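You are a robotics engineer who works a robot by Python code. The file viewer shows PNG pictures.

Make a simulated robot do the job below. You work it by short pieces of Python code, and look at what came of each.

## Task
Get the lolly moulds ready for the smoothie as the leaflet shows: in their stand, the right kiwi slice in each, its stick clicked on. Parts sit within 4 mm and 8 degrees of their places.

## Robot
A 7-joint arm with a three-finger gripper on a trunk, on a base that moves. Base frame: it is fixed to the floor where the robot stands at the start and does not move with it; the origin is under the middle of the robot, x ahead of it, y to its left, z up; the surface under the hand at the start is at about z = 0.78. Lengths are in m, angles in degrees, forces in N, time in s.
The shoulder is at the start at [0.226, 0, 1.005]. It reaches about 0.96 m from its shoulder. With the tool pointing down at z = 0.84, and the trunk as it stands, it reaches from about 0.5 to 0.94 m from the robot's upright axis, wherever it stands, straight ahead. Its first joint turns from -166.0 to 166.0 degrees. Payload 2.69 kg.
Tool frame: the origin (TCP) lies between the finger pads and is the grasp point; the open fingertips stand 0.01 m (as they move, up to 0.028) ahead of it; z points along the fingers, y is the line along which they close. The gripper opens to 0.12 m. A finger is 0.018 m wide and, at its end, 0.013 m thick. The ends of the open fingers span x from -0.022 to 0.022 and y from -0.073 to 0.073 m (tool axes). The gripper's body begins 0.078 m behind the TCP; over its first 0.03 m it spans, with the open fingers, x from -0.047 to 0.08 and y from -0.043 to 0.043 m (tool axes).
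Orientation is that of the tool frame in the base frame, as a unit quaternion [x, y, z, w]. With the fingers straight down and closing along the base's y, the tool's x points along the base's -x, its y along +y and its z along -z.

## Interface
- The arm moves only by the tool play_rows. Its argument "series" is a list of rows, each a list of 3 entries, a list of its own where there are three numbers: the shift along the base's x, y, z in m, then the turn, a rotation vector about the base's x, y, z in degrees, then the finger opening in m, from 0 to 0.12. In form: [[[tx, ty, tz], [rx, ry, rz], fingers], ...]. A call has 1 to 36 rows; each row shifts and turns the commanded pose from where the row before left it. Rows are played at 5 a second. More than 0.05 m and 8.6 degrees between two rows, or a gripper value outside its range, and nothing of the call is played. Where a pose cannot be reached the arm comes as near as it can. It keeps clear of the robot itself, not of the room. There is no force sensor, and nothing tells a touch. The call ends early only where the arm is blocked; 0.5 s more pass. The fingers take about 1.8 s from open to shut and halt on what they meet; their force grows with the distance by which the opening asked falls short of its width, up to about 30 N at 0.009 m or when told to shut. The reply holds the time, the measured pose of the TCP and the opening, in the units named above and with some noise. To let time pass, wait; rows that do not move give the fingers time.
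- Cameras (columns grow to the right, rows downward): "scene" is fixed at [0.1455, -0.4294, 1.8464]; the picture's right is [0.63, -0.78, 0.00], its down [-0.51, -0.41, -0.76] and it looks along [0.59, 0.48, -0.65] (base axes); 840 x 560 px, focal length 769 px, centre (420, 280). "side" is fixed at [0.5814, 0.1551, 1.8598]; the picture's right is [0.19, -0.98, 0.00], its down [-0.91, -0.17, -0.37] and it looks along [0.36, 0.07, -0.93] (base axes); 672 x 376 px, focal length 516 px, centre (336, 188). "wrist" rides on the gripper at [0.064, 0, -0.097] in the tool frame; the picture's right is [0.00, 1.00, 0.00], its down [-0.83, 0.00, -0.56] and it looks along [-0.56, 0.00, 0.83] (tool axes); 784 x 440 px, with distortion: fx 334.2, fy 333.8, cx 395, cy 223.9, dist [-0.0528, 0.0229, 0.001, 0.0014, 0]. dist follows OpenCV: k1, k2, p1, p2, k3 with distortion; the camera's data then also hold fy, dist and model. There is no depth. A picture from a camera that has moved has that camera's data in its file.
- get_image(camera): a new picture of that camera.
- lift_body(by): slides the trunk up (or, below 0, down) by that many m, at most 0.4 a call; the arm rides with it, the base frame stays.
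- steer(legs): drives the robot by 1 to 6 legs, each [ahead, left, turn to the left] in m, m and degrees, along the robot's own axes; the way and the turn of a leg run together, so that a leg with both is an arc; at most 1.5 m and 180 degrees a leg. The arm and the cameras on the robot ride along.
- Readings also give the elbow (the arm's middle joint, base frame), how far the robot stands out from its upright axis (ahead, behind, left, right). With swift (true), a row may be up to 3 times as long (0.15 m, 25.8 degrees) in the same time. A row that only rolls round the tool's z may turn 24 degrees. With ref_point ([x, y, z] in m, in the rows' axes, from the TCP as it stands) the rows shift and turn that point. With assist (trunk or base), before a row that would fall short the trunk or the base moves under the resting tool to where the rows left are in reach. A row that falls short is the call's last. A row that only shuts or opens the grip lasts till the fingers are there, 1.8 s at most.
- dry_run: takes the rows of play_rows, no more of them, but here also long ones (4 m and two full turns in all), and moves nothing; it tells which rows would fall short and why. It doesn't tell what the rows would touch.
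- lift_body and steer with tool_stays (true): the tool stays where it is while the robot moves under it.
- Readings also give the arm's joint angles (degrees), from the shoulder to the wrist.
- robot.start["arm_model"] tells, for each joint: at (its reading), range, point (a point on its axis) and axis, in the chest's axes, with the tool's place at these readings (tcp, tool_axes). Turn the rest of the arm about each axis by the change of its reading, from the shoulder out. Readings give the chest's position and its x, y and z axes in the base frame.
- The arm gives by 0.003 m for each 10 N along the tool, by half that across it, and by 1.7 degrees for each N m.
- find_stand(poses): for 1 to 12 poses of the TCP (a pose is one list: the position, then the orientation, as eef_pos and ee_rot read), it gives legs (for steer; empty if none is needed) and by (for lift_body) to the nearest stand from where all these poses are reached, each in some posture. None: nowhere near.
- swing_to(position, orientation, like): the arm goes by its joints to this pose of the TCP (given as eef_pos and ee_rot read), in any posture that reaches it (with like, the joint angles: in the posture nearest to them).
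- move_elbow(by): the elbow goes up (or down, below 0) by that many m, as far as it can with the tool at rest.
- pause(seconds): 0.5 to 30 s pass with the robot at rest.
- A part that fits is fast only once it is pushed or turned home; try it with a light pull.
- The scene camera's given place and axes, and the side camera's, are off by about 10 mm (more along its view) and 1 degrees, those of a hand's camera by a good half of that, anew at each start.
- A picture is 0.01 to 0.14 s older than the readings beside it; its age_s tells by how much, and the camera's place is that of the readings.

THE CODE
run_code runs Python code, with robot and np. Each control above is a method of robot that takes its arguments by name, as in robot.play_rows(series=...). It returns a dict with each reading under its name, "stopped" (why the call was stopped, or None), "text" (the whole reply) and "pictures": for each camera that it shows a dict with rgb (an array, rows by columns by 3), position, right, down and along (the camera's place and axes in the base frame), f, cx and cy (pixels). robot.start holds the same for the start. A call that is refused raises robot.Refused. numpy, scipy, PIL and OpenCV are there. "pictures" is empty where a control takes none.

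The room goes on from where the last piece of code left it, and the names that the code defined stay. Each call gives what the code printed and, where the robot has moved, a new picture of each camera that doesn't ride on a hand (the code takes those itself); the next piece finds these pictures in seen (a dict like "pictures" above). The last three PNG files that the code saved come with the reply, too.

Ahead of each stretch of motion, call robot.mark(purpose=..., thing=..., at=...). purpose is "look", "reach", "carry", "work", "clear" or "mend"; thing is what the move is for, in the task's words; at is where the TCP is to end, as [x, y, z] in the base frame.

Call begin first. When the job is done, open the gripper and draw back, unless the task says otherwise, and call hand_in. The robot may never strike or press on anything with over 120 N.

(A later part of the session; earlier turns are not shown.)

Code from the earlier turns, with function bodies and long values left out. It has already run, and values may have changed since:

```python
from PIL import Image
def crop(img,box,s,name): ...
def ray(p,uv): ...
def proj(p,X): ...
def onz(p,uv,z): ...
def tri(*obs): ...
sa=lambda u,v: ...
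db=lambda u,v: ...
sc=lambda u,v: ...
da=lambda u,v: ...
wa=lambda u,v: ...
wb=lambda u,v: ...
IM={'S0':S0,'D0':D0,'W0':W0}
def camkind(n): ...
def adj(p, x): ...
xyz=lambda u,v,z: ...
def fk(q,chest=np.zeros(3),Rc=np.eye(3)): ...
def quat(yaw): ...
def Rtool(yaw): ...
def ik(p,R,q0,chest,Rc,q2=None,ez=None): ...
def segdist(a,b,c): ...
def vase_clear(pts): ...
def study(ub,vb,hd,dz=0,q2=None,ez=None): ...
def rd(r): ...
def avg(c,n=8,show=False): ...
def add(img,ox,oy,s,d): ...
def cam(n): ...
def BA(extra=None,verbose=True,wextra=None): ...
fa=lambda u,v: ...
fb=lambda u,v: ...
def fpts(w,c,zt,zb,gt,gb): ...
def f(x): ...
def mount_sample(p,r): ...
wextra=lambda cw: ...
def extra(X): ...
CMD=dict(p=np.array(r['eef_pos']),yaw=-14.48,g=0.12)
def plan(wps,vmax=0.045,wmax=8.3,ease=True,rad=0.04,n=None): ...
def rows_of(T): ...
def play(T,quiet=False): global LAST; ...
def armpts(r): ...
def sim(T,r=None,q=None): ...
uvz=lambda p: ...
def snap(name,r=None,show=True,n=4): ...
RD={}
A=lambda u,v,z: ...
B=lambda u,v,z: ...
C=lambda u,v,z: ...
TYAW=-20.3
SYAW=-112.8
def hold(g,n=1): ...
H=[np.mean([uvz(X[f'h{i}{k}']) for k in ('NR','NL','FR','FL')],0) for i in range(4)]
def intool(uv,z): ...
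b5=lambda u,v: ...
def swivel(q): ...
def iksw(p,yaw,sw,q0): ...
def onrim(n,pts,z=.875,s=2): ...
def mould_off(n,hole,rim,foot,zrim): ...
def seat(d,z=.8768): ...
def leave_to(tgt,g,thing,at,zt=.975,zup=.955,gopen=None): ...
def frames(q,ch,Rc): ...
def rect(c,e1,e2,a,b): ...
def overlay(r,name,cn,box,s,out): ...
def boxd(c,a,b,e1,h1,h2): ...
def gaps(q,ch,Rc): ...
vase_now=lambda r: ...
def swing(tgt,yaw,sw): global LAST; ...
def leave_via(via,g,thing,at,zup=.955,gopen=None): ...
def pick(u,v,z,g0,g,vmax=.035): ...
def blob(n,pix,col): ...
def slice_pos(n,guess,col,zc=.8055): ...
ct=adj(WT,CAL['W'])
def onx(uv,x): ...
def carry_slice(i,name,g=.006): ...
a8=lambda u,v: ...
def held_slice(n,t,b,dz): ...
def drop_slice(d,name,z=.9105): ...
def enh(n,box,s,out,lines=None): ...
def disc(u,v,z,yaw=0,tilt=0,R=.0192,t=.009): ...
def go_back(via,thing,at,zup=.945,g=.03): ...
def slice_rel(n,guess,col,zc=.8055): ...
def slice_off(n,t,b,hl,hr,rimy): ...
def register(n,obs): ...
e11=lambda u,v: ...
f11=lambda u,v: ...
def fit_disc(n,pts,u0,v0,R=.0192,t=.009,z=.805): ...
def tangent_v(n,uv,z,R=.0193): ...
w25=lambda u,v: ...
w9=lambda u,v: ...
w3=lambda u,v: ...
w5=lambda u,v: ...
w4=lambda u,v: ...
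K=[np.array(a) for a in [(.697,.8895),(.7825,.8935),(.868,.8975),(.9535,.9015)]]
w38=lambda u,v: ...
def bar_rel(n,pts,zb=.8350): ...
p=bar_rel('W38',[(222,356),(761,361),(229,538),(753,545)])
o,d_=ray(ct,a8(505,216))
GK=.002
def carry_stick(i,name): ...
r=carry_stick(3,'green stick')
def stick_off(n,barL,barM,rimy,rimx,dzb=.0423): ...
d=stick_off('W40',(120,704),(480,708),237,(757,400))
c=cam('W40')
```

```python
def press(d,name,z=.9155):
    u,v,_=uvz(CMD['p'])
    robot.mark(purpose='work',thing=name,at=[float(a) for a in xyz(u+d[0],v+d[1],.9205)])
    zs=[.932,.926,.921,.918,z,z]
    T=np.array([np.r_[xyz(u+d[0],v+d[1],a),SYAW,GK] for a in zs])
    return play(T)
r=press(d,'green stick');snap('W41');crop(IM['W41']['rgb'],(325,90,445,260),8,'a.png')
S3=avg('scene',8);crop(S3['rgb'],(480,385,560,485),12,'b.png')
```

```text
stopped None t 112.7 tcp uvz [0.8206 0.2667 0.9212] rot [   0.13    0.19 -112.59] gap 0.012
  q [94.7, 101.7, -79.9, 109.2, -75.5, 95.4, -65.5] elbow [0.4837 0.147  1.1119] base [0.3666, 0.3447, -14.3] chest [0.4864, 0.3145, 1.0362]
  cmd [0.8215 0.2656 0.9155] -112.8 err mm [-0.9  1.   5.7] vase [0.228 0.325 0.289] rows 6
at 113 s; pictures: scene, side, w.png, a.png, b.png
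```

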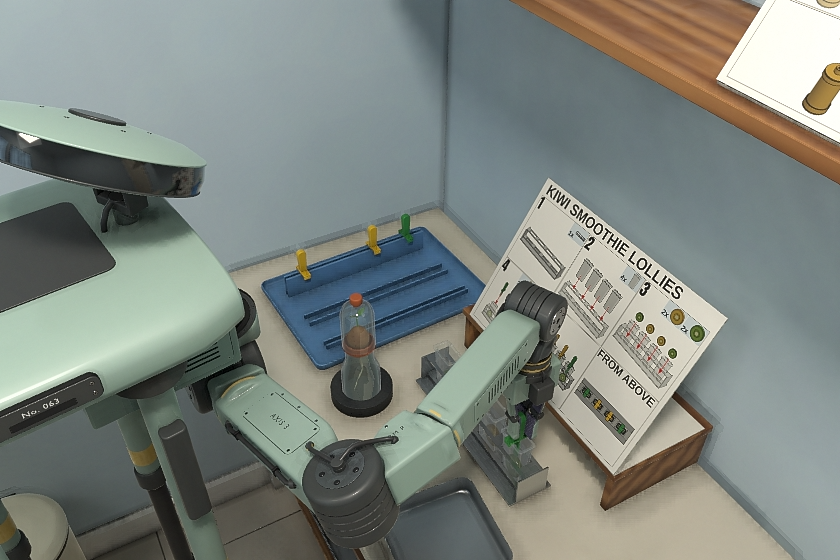

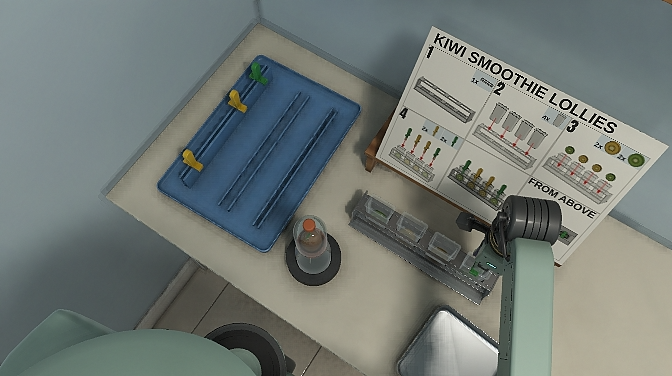

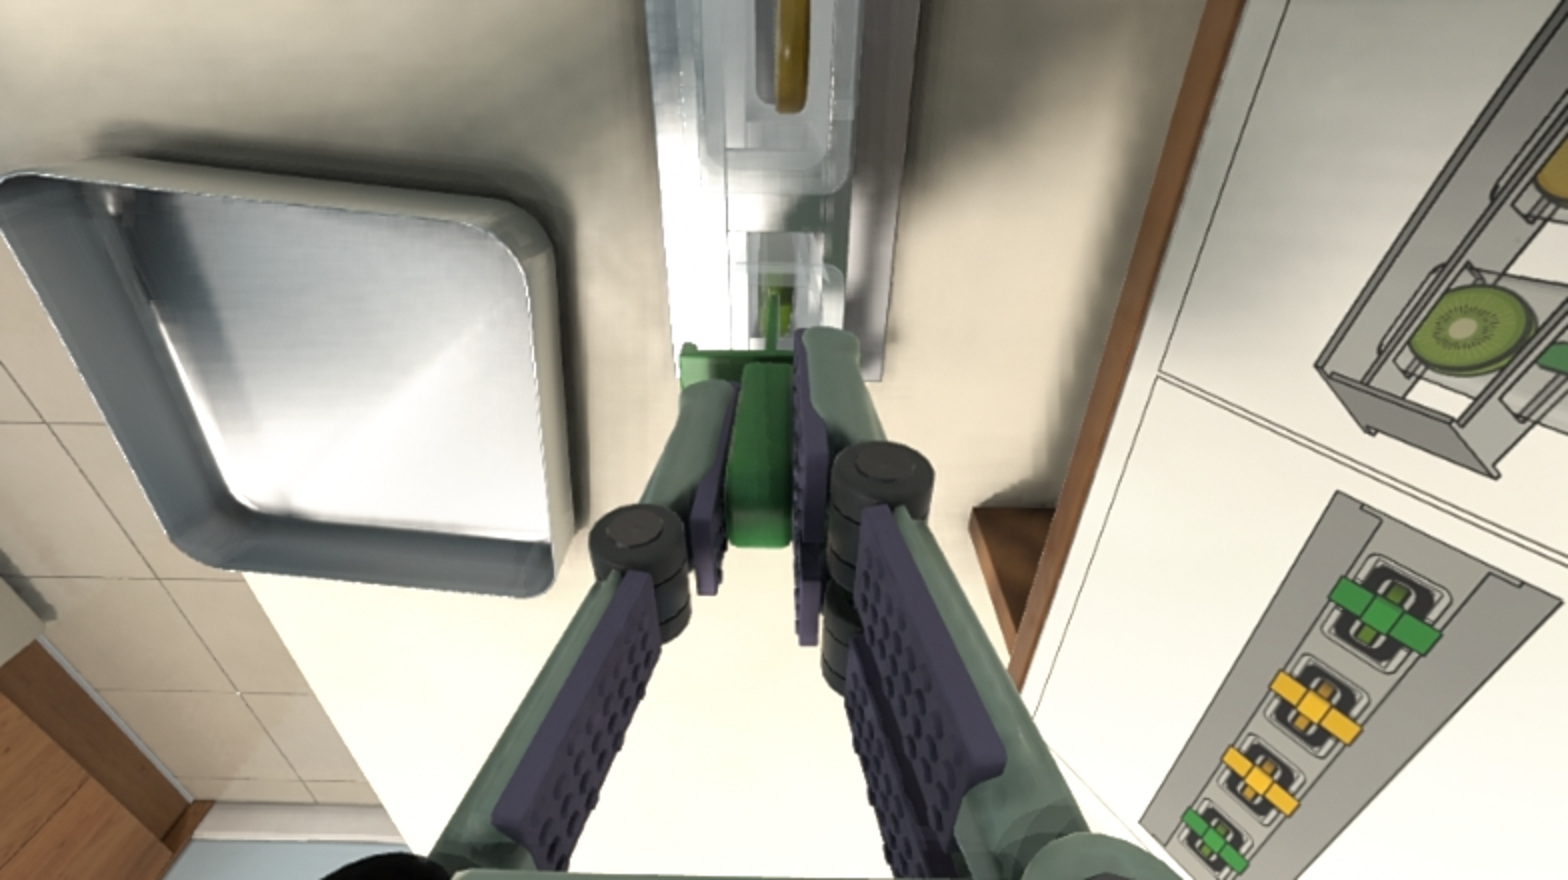

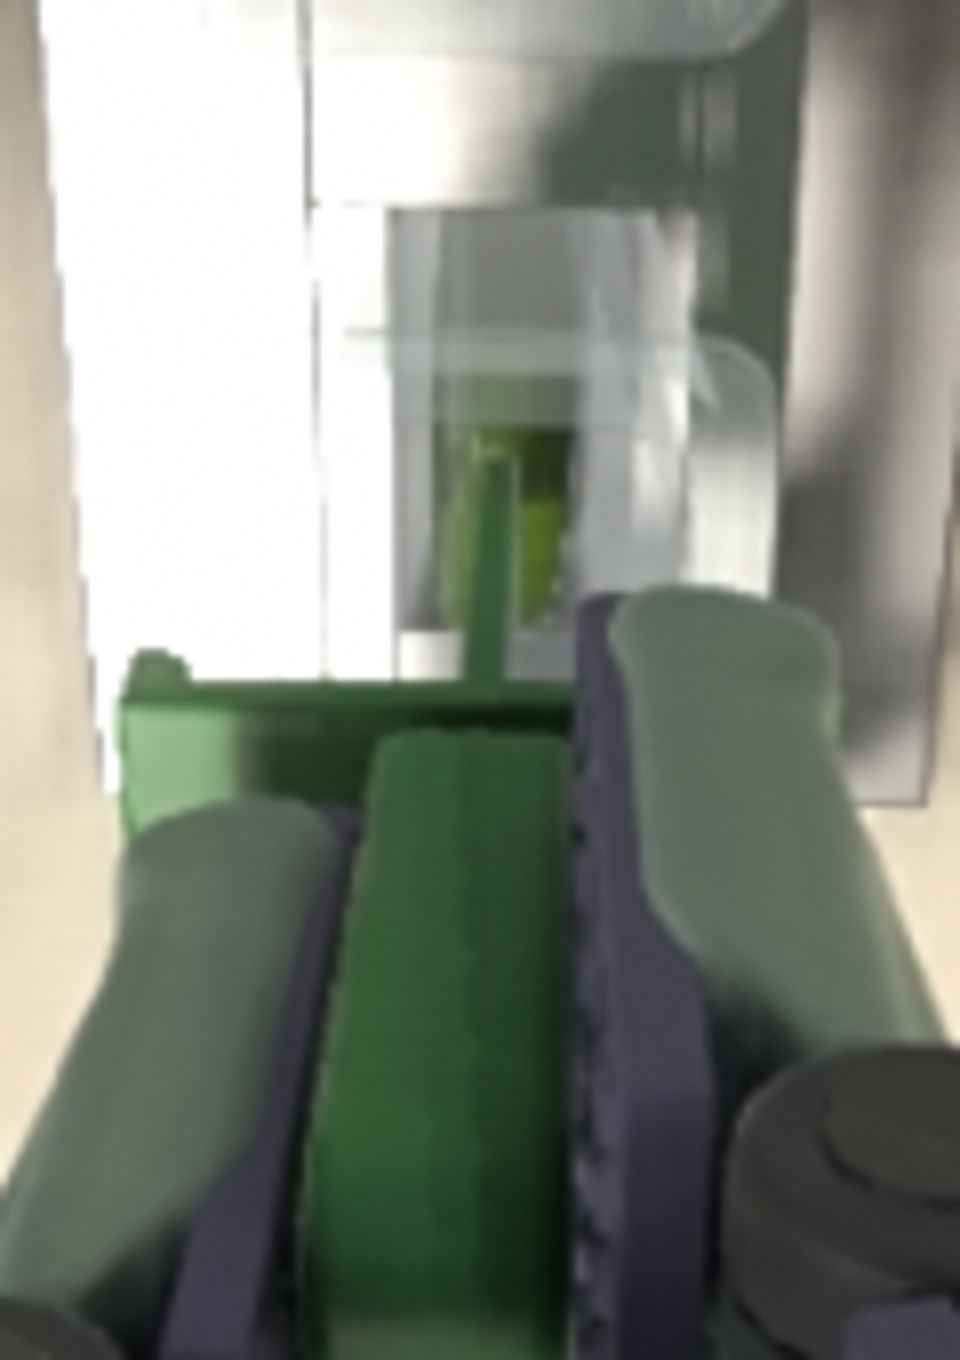

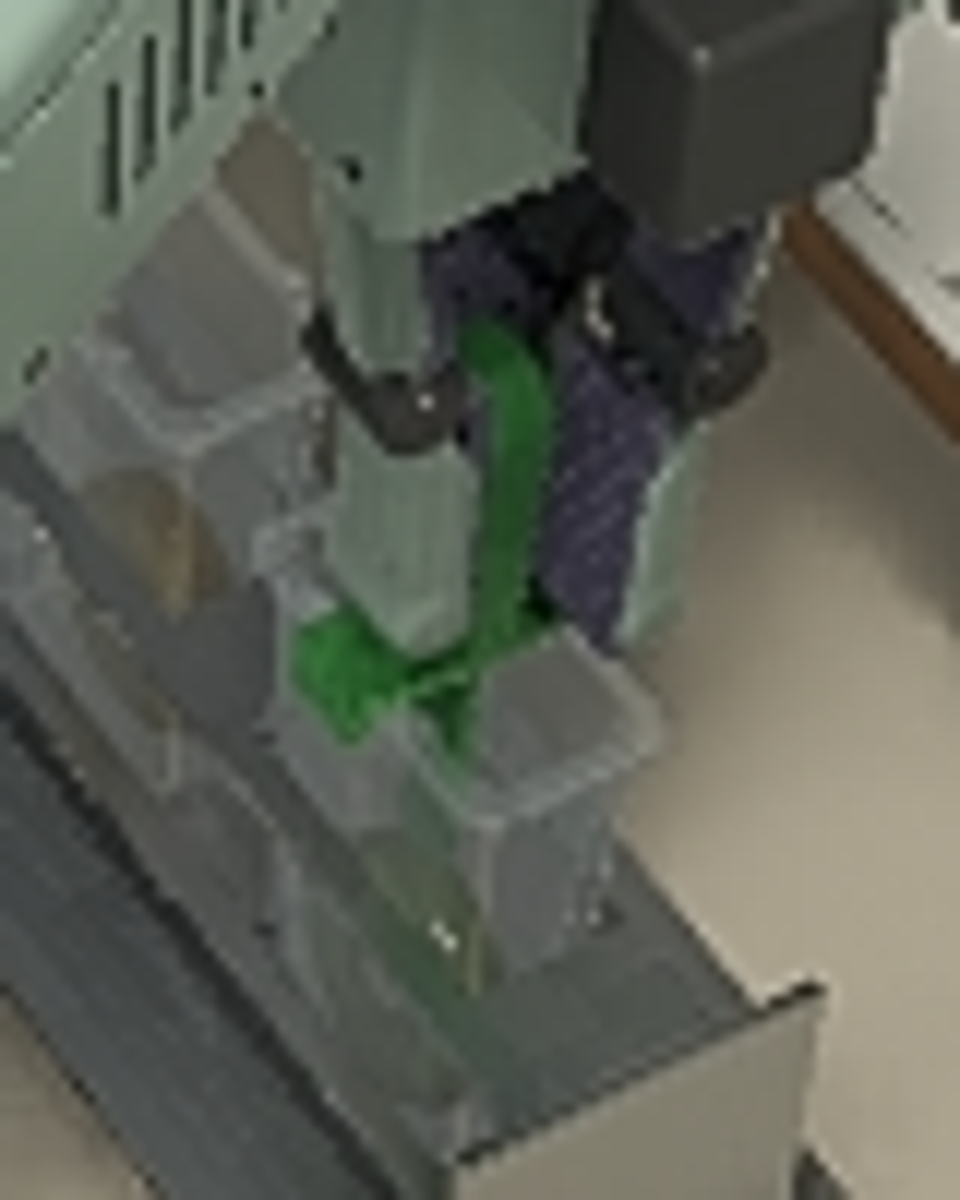

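```python
def zmove(zs,g=None):
    u,v,_=uvz(CMD['p'])
    return play(np.array([np.r_[xyz(u,v,a),SYAW,GK if g is None else g] for a in zs]))
r=zmove([.922,.9265]);snap('W42',show=False)
def side_by_side(ns,box=(345,100,440,190),s=7,out='a.png'):
    ims=[Image.fromarray(IM[n]['rgb']).crop(box).resize(((box[2]-box[0])*s,(box[3]-box[1])*s),Image.BICUBIC) for n in ns]
    im=Image.new('RGB',(sum(i.width for i in ims),ims[0].height))
    for k,i in enumerate(ims): im.paste(i,(k*i.width,0))
    im.save(out)
side_by_side(['W41','W42'])
```

```text
stopped None t 113.5 tcp uvz [0.8203 0.2654 0.9269] rot [   0.06    0.1  -112.59] gap 0.012
  q [94.9, 102.1, -79.4, 109.1, -75.0, 95.8, -65.6] elbow [0.4813 0.1489 1.1163] base [0.3667, 0.3447, -14.3] chest [0.487, 0.3139, 1.035]
  cmd [0.8215 0.2656 0.9265] -112.8 err mm [-1.2 -0.2  0.4] vase [0.227 0.327 0.29 ] rows 2
at 113 s; pictures: scene, side, a.png
```

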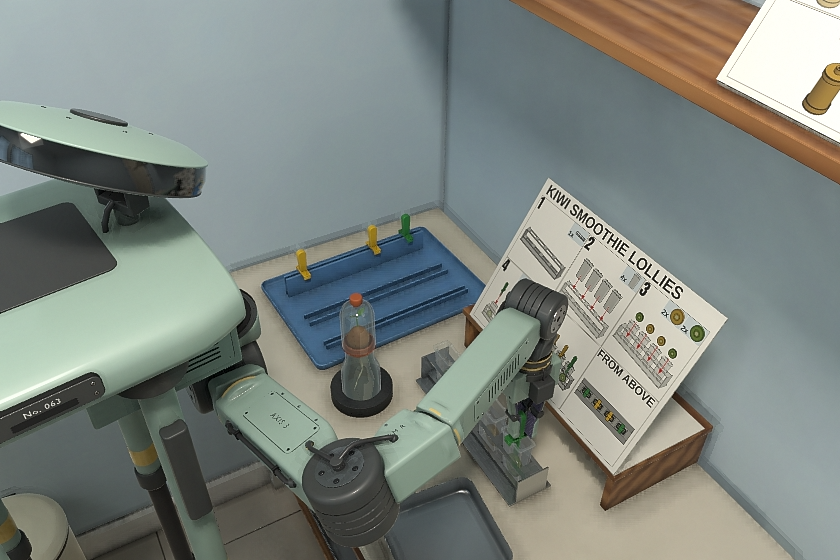

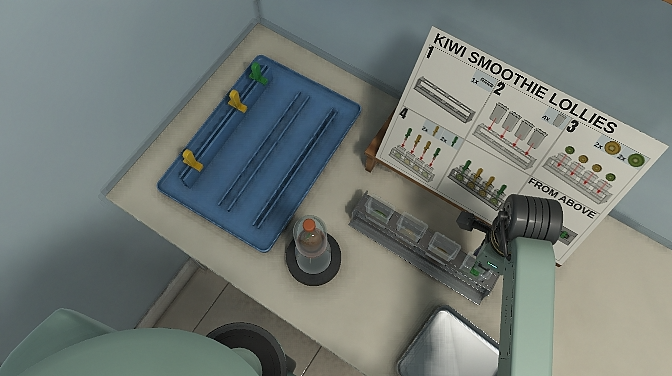

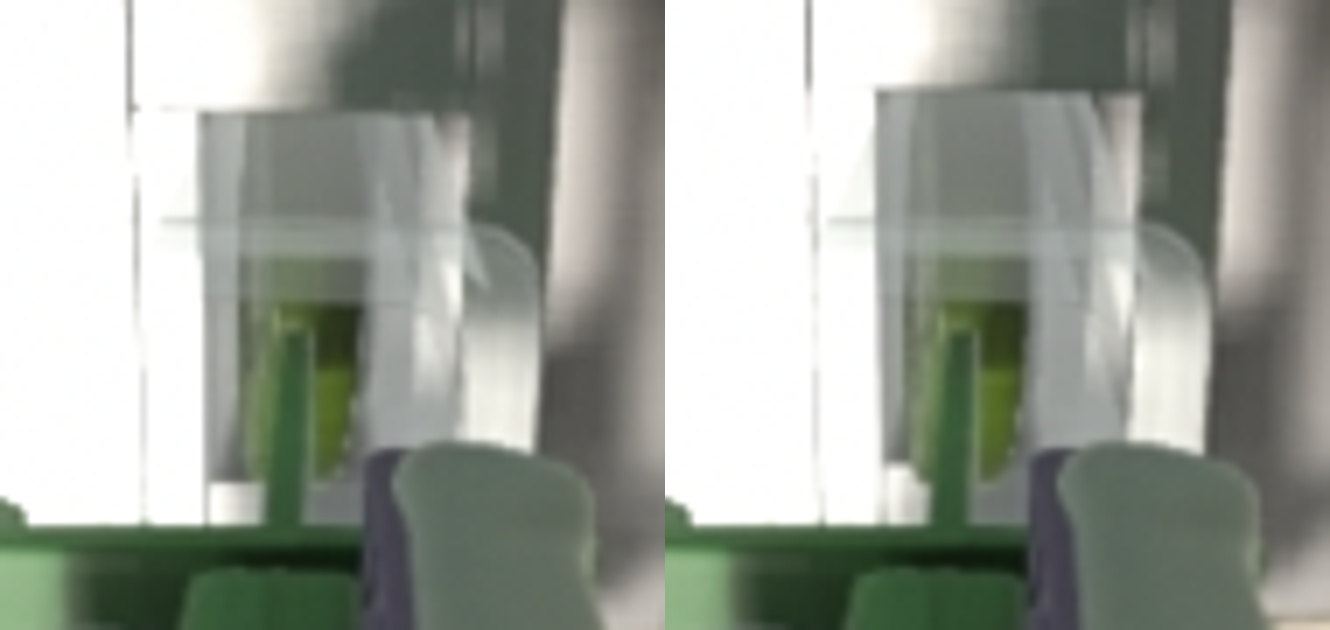

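```python
r=zmove([.9205])
robot.mark(purpose='clear',thing='green stick',at=[float(a) for a in CMD['p']])
r=play(hold(.034));snap('W43',n=8);enh('W43',(340,0,440,110),12,'a.png')
g12=lambda u,v:(340+u/12,v/12)
register('W40',dict(h3NL=a8(328,128),h3FL=a8(688,135),l3NR=a8(408,555),h2NR=g12(293,822),h2FR=g12(860,830),l2NR=g12(408,670)))
c=cam('W40')
print('slice sides',uvz(onz(c,g12(577,300),.824)),uvz(onz(c,g12(765,300),.824)),'far',tangent_v('W40',g12(650,627),.8075))
print('floor',uvz(onz(c,g12(467,400),.788)),uvz(onz(c,g12(560,577),.788)))
print('rim',uvz(onz(c,g12(48,400),.875)),uvz(onz(c,g12(1008,400),.875)),uvz(onz(c,g12(560,1040),.875)))
c=cam('W4');print('ref m0 floor',A(303,600,.788),A(428,600,.788),A(368,672,.788),'rim',A(355,472,.874),A(350,1168,.875))
```

```text
stopped None t 113.9 tcp uvz [0.8204 0.265  0.9223] rot [   0.      0.   -112.59] gap 0.012
  q [94.9, 101.8, -79.8, 109.3, -75.4, 95.4, -65.6] elbow [0.4822 0.1472 1.1132] base [0.3667, 0.3447, -14.3] chest [0.4868, 0.314, 1.0354]
  cmd [0.8215 0.2656 0.9205] -112.8 err mm [-1.2 -0.6  1.8] vase [0.228 0.325 0.29 ] rows 1
stopped None t 114.7 tcp uvz [0.8207 0.2671 0.9209] rot [   0.      0.   -112.59] gap 0.034
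  q [94.9, 101.7, -80.0, 109.4, -75.6, 95.3, -65.4] elbow [0.4822 0.1467 1.1149] base [0.3667, 0.3447, -14.3] chest [0.4871, 0.3138, 1.0352]
  cmd [0.8215 0.2656 0.9205] -112.8 err mm [-0.9  1.5  0.4] vase [0.227 0.324 0.29 ] rows 1
reg [ 0.65 -0.16 -0.09] [0.14 0.06 0.06] res 0.95
slice sides [0.8217 0.3351 0.824 ] [0.8306 0.3353 0.824 ] far (np.float64(0.8253), np.float64(0.3388))
floor [0.8147 0.3286 0.788 ] [0.8199 0.3198 0.788 ]
rim [0.804  0.3338 0.875 ] [0.8388 0.3344 0.875 ] [0.8228 0.3118 0.875 ]
ref m0 floor [0.7125 0.7824 0.788 ] [0.7116 0.7964 0.788 ] [0.7205 0.7902 0.788 ] rim [0.672  0.7876 0.874 ] [0.7309 0.7907 0.875 ]
at 115 s; pictures: scene, side, w.png, a.png
```

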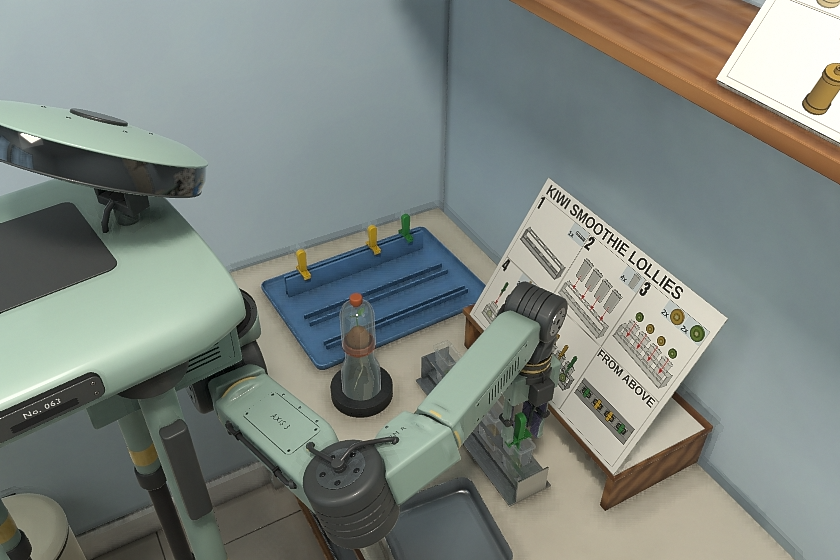

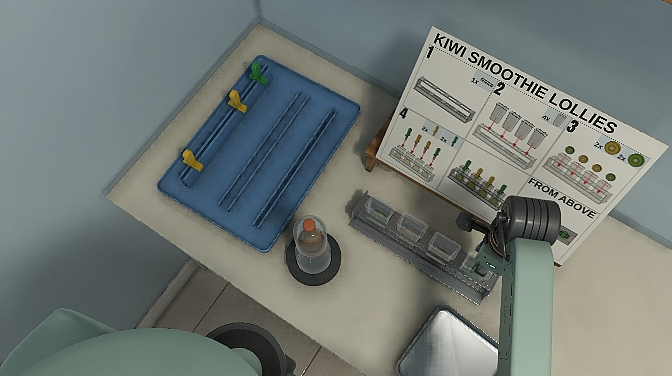

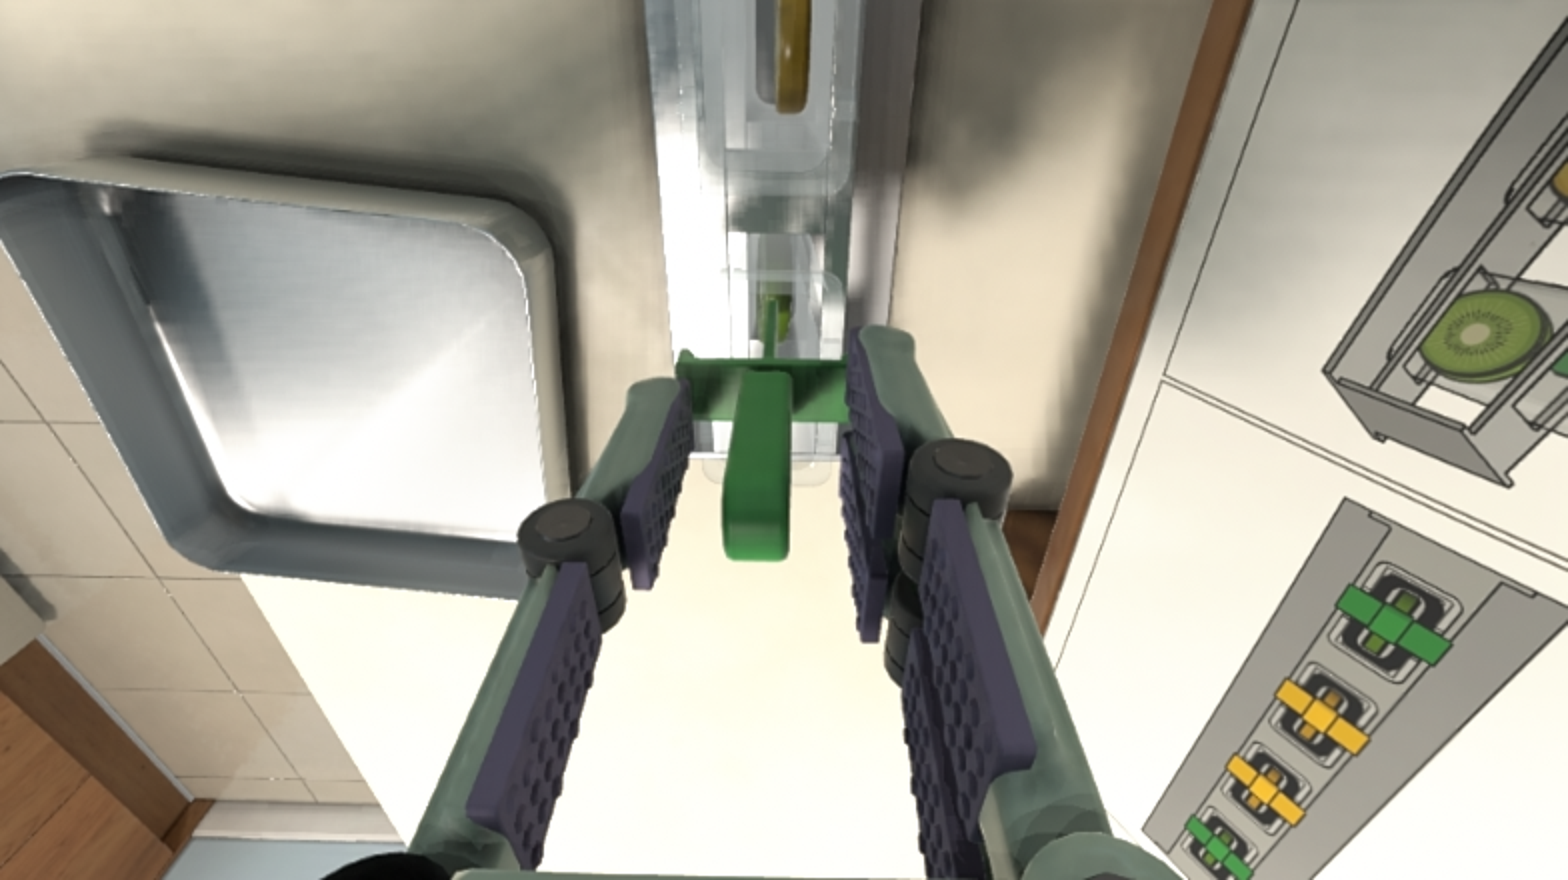

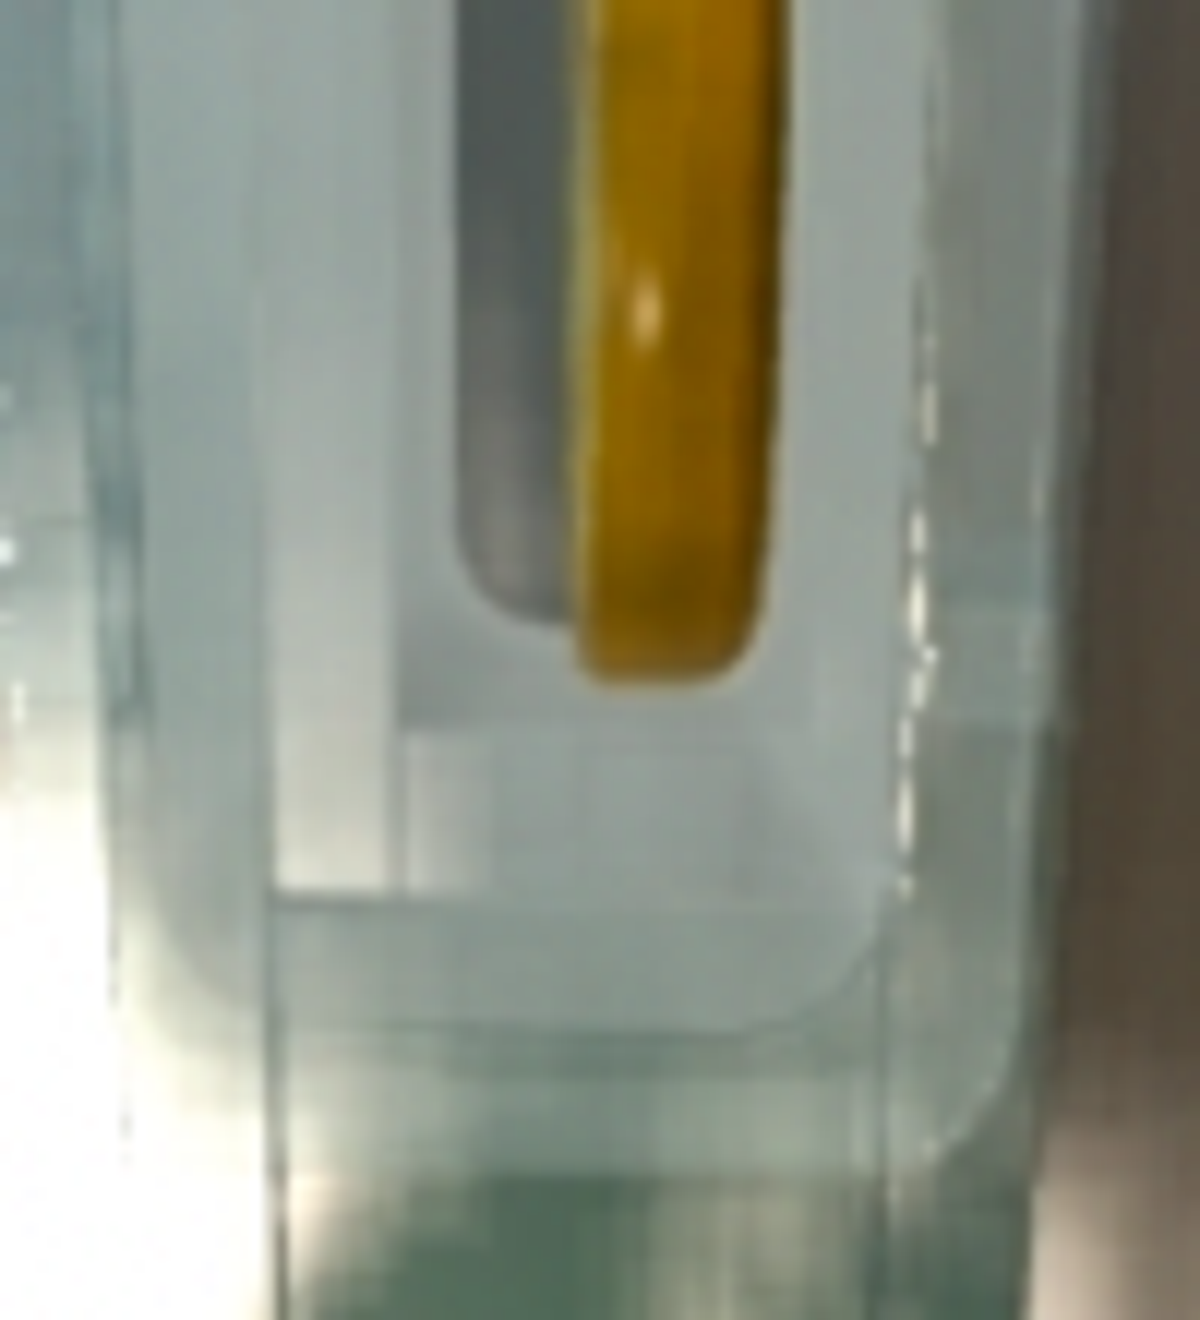

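```python
def to_stick(k,thing,via2):
    u,v,z=uvz(CMD['p']);g=.034
    robot.mark(purpose='reach',thing=thing,at=[float(a) for a in xyz(*K[k],.876)])
    T=plan([((u,v+.055,.96),SYAW,g),((.828,max(.64,v+.2),.975),-55,g),via2+(g,)],rad=.03)
    t=robot.dry_run(series=rows_of(T))['text'];assert 'every row' in t,t
    play(T)
    return swing((*K[k],.94),TYAW,60)
K=[np.array(a) for a in [(.6975,.8882),(.783,.8922),(.8685,.8962),(.954,.9002)]]
r=to_stick(0,'yellow stick',((.785,.76,.98),-30));snap('W44');crop(IM['W44']['rgb'],(325,90,445,260),8,'a.png')
```

```text
stopped None t 118.0 tcp uvz [0.7853 0.7603 0.9786] rot [  0.08   0.14 -29.91] gap 0.034
  q [30.0, 109.8, -76.9, 107.1, -67.0, 96.0, -83.7] elbow [0.751  0.4059 1.1633] base [0.3666, 0.3447, -14.3] chest [0.4859, 0.3143, 1.0335]
  cmd [0.785 0.76  0.98 ] -30.0 err mm [ 0.3  0.3 -1.4] vase [0.14  0.174 0.197] rows 14
like [  8.5 119.5 -91.9 103.8 -61.5  81.6 -81.3] sw 65
[[0.785 0.76  0.979 0.09 ]
 [0.772 0.785 0.971 0.085]
 [0.758 0.808 0.964 0.081]
 [0.743 0.83  0.957 0.079]
 [0.728 0.85  0.95  0.08 ]
 [0.712 0.87  0.944 0.083]
 [0.696 0.889 0.939 0.087]]
stopped None t 119.4 tcp uvz [0.6979 0.89   0.9395] rot [  0.04  -0.23 -20.39] gap 0.034
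  q [8.1, 111.3, -85.7, 103.8, -68.5, 89.0, -77.5] elbow [0.7597 0.531  1.168 ] base [0.3666, 0.3447, -14.3] chest [0.4875, 0.3137, 1.0356]
swivel 75.3634218668638 gaps [0.064 0.104 0.086] err [ 0.4  1.8 -0.5]
at 119 s; pictures: scene, side, w.png, a.png
```

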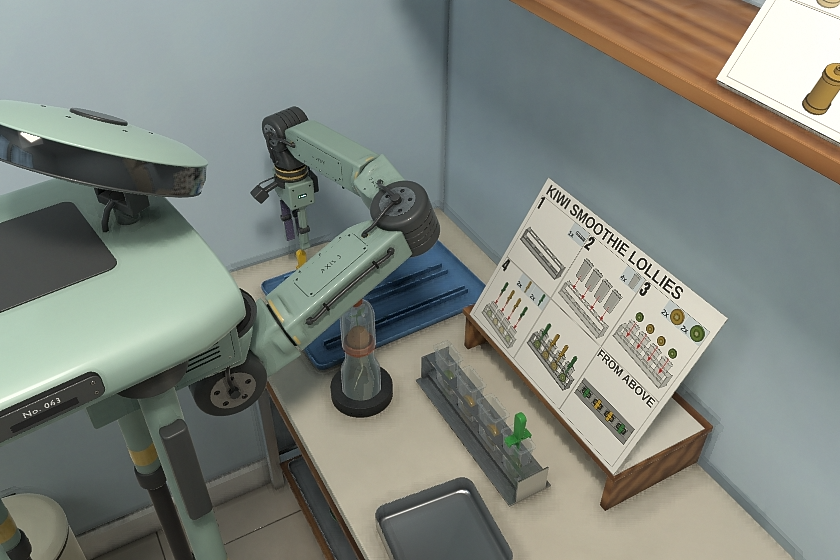

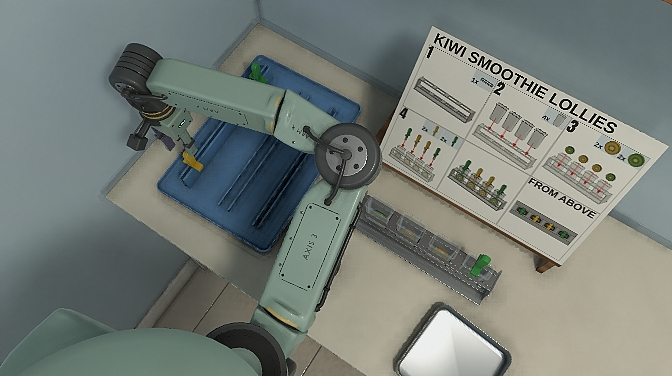

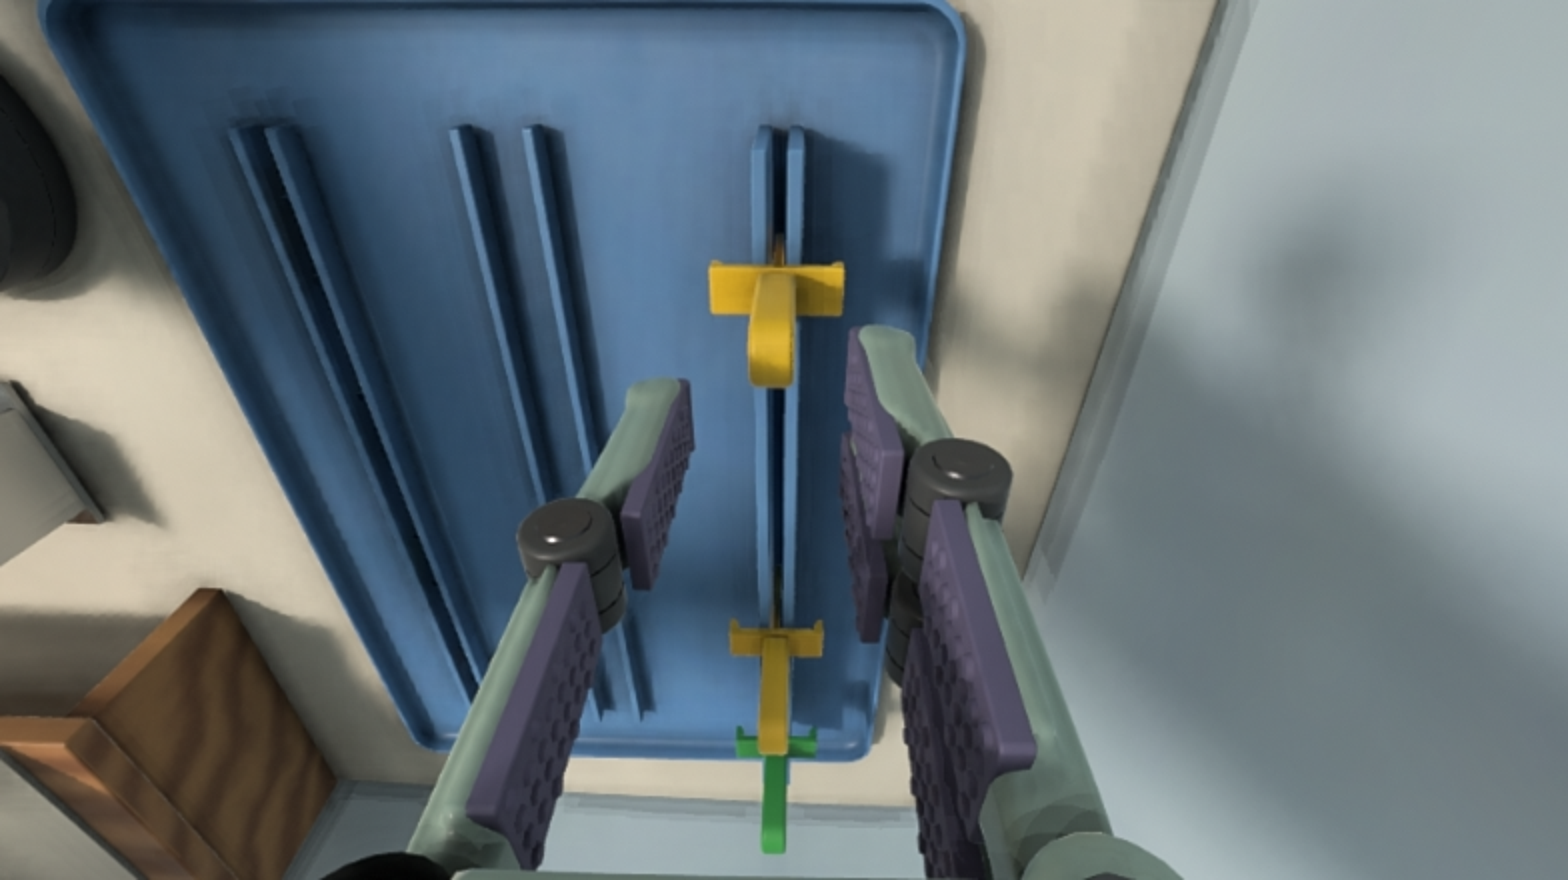

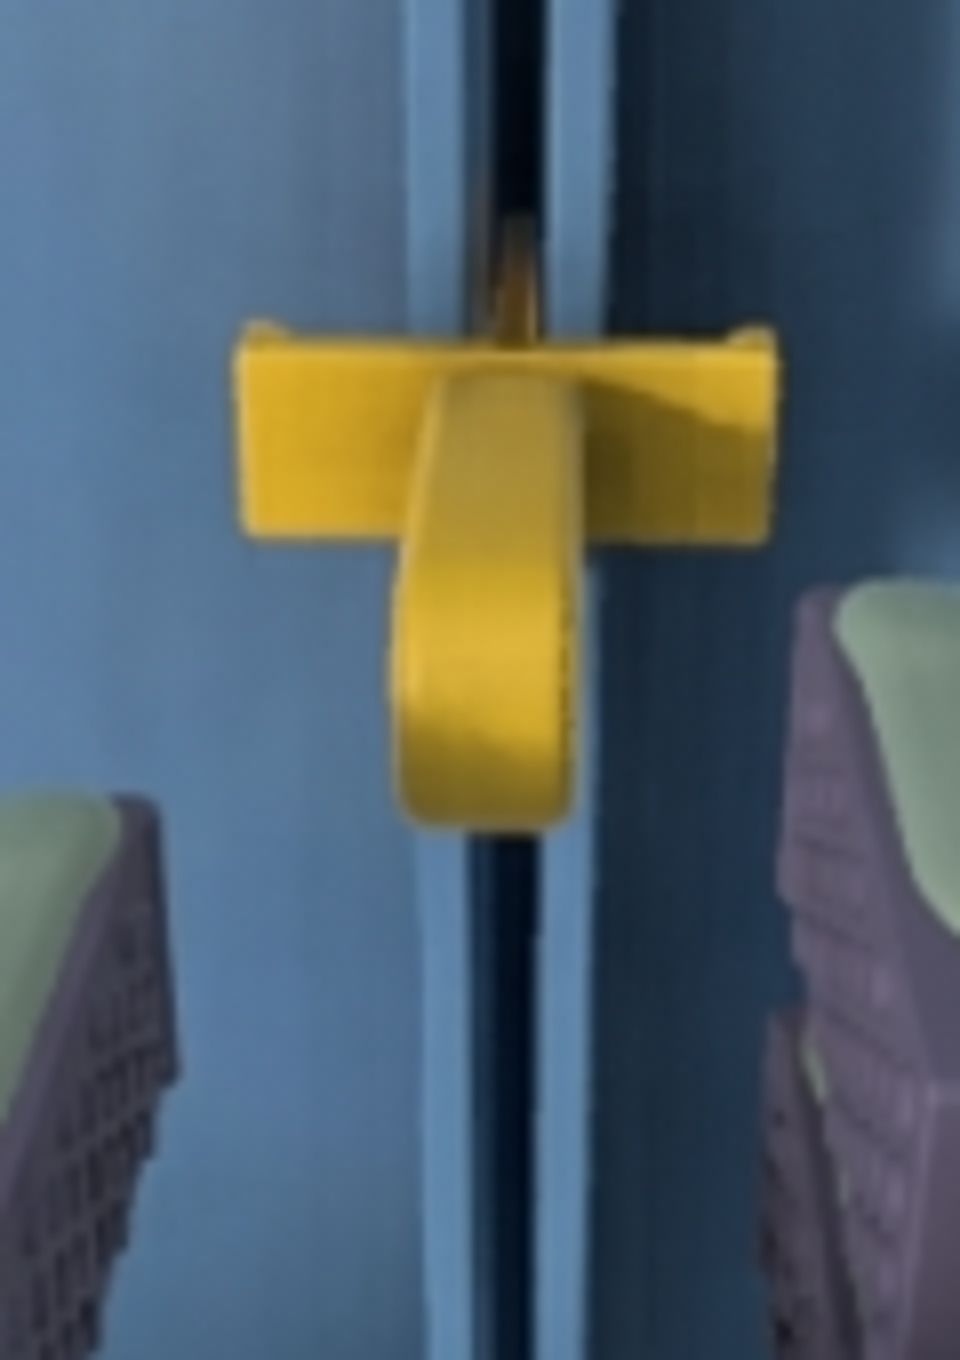

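```python
p=bar_rel('W44',[(235,355),(779,360),(242,538),(770,546)],zb=.8340)
r=pick(p[0],p[1],.876,.028,GK);snap('W45',show=False)
assert .010<r['finger_gap']<.014
r=carry_stick(2,'yellow stick');snap('W46');crop(IM['W46']['rgb'],(325,90,445,260),8,'a.png');enh('W46',(340,0,440,100),10,'b.png')
```

```text
bar [ -0.3408  -0.0761 106.    ] len 43.538640478302696 wid 15.713782089065779 yaw 0.26103432455912506
stopped None t 121.1 tcp uvz [0.6982 0.8888 0.8744] rot [  0.13  -0.09 -20.28] gap 0.0122
  q [7.8, 104.4, -89.7, 106.8, -76.1, 86.1, -75.4] elbow [0.7739 0.5355 1.1251] base [0.3667, 0.3447, -14.3] chest [0.4864, 0.3136, 1.0345]
  cmd [0.6978 0.8881 0.876 ] -20.3 err mm [ 0.4  0.6 -1.6] vase [0.075 0.123 0.298] rows 4
swivel 78.53072192680597 [0.031 0.073 0.054]
[[   0.698    0.888    0.898  -20.3  ]
 [   0.698    0.888    0.937  -20.3  ]
 [   0.706    0.874    0.974  -22.839]
 [   0.727    0.837    0.981  -29.644]
 [   0.748    0.799    0.985  -36.523]
 [   0.824    0.428    0.999  -99.859]
 [   0.823    0.385    0.998 -106.961]
 [   0.822    0.348    0.981 -112.52 ]
 [   0.822    0.342    0.951 -112.8  ]
 [   0.822    0.34     0.938 -112.8  ]]
stopped None t 125.2 tcp uvz [0.8236 0.3411 0.9373] rot [   0.1    -0.06 -112.84] gap 0.0122
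  q [89.4, 102.9, -77.0, 114.6, -72.8, 96.0, -53.8] elbow [0.5158 0.1568 1.1233] base [0.3666, 0.3447, -14.3] chest [0.4867, 0.3138, 1.0343]
  cmd [0.822  0.3398 0.938 ] -112.8 err mm [ 1.6  1.3 -0.7] vase [0.227 0.28  0.227] rows 18
at 125 s; pictures: scene, side, w.png, a.png, b.png
```

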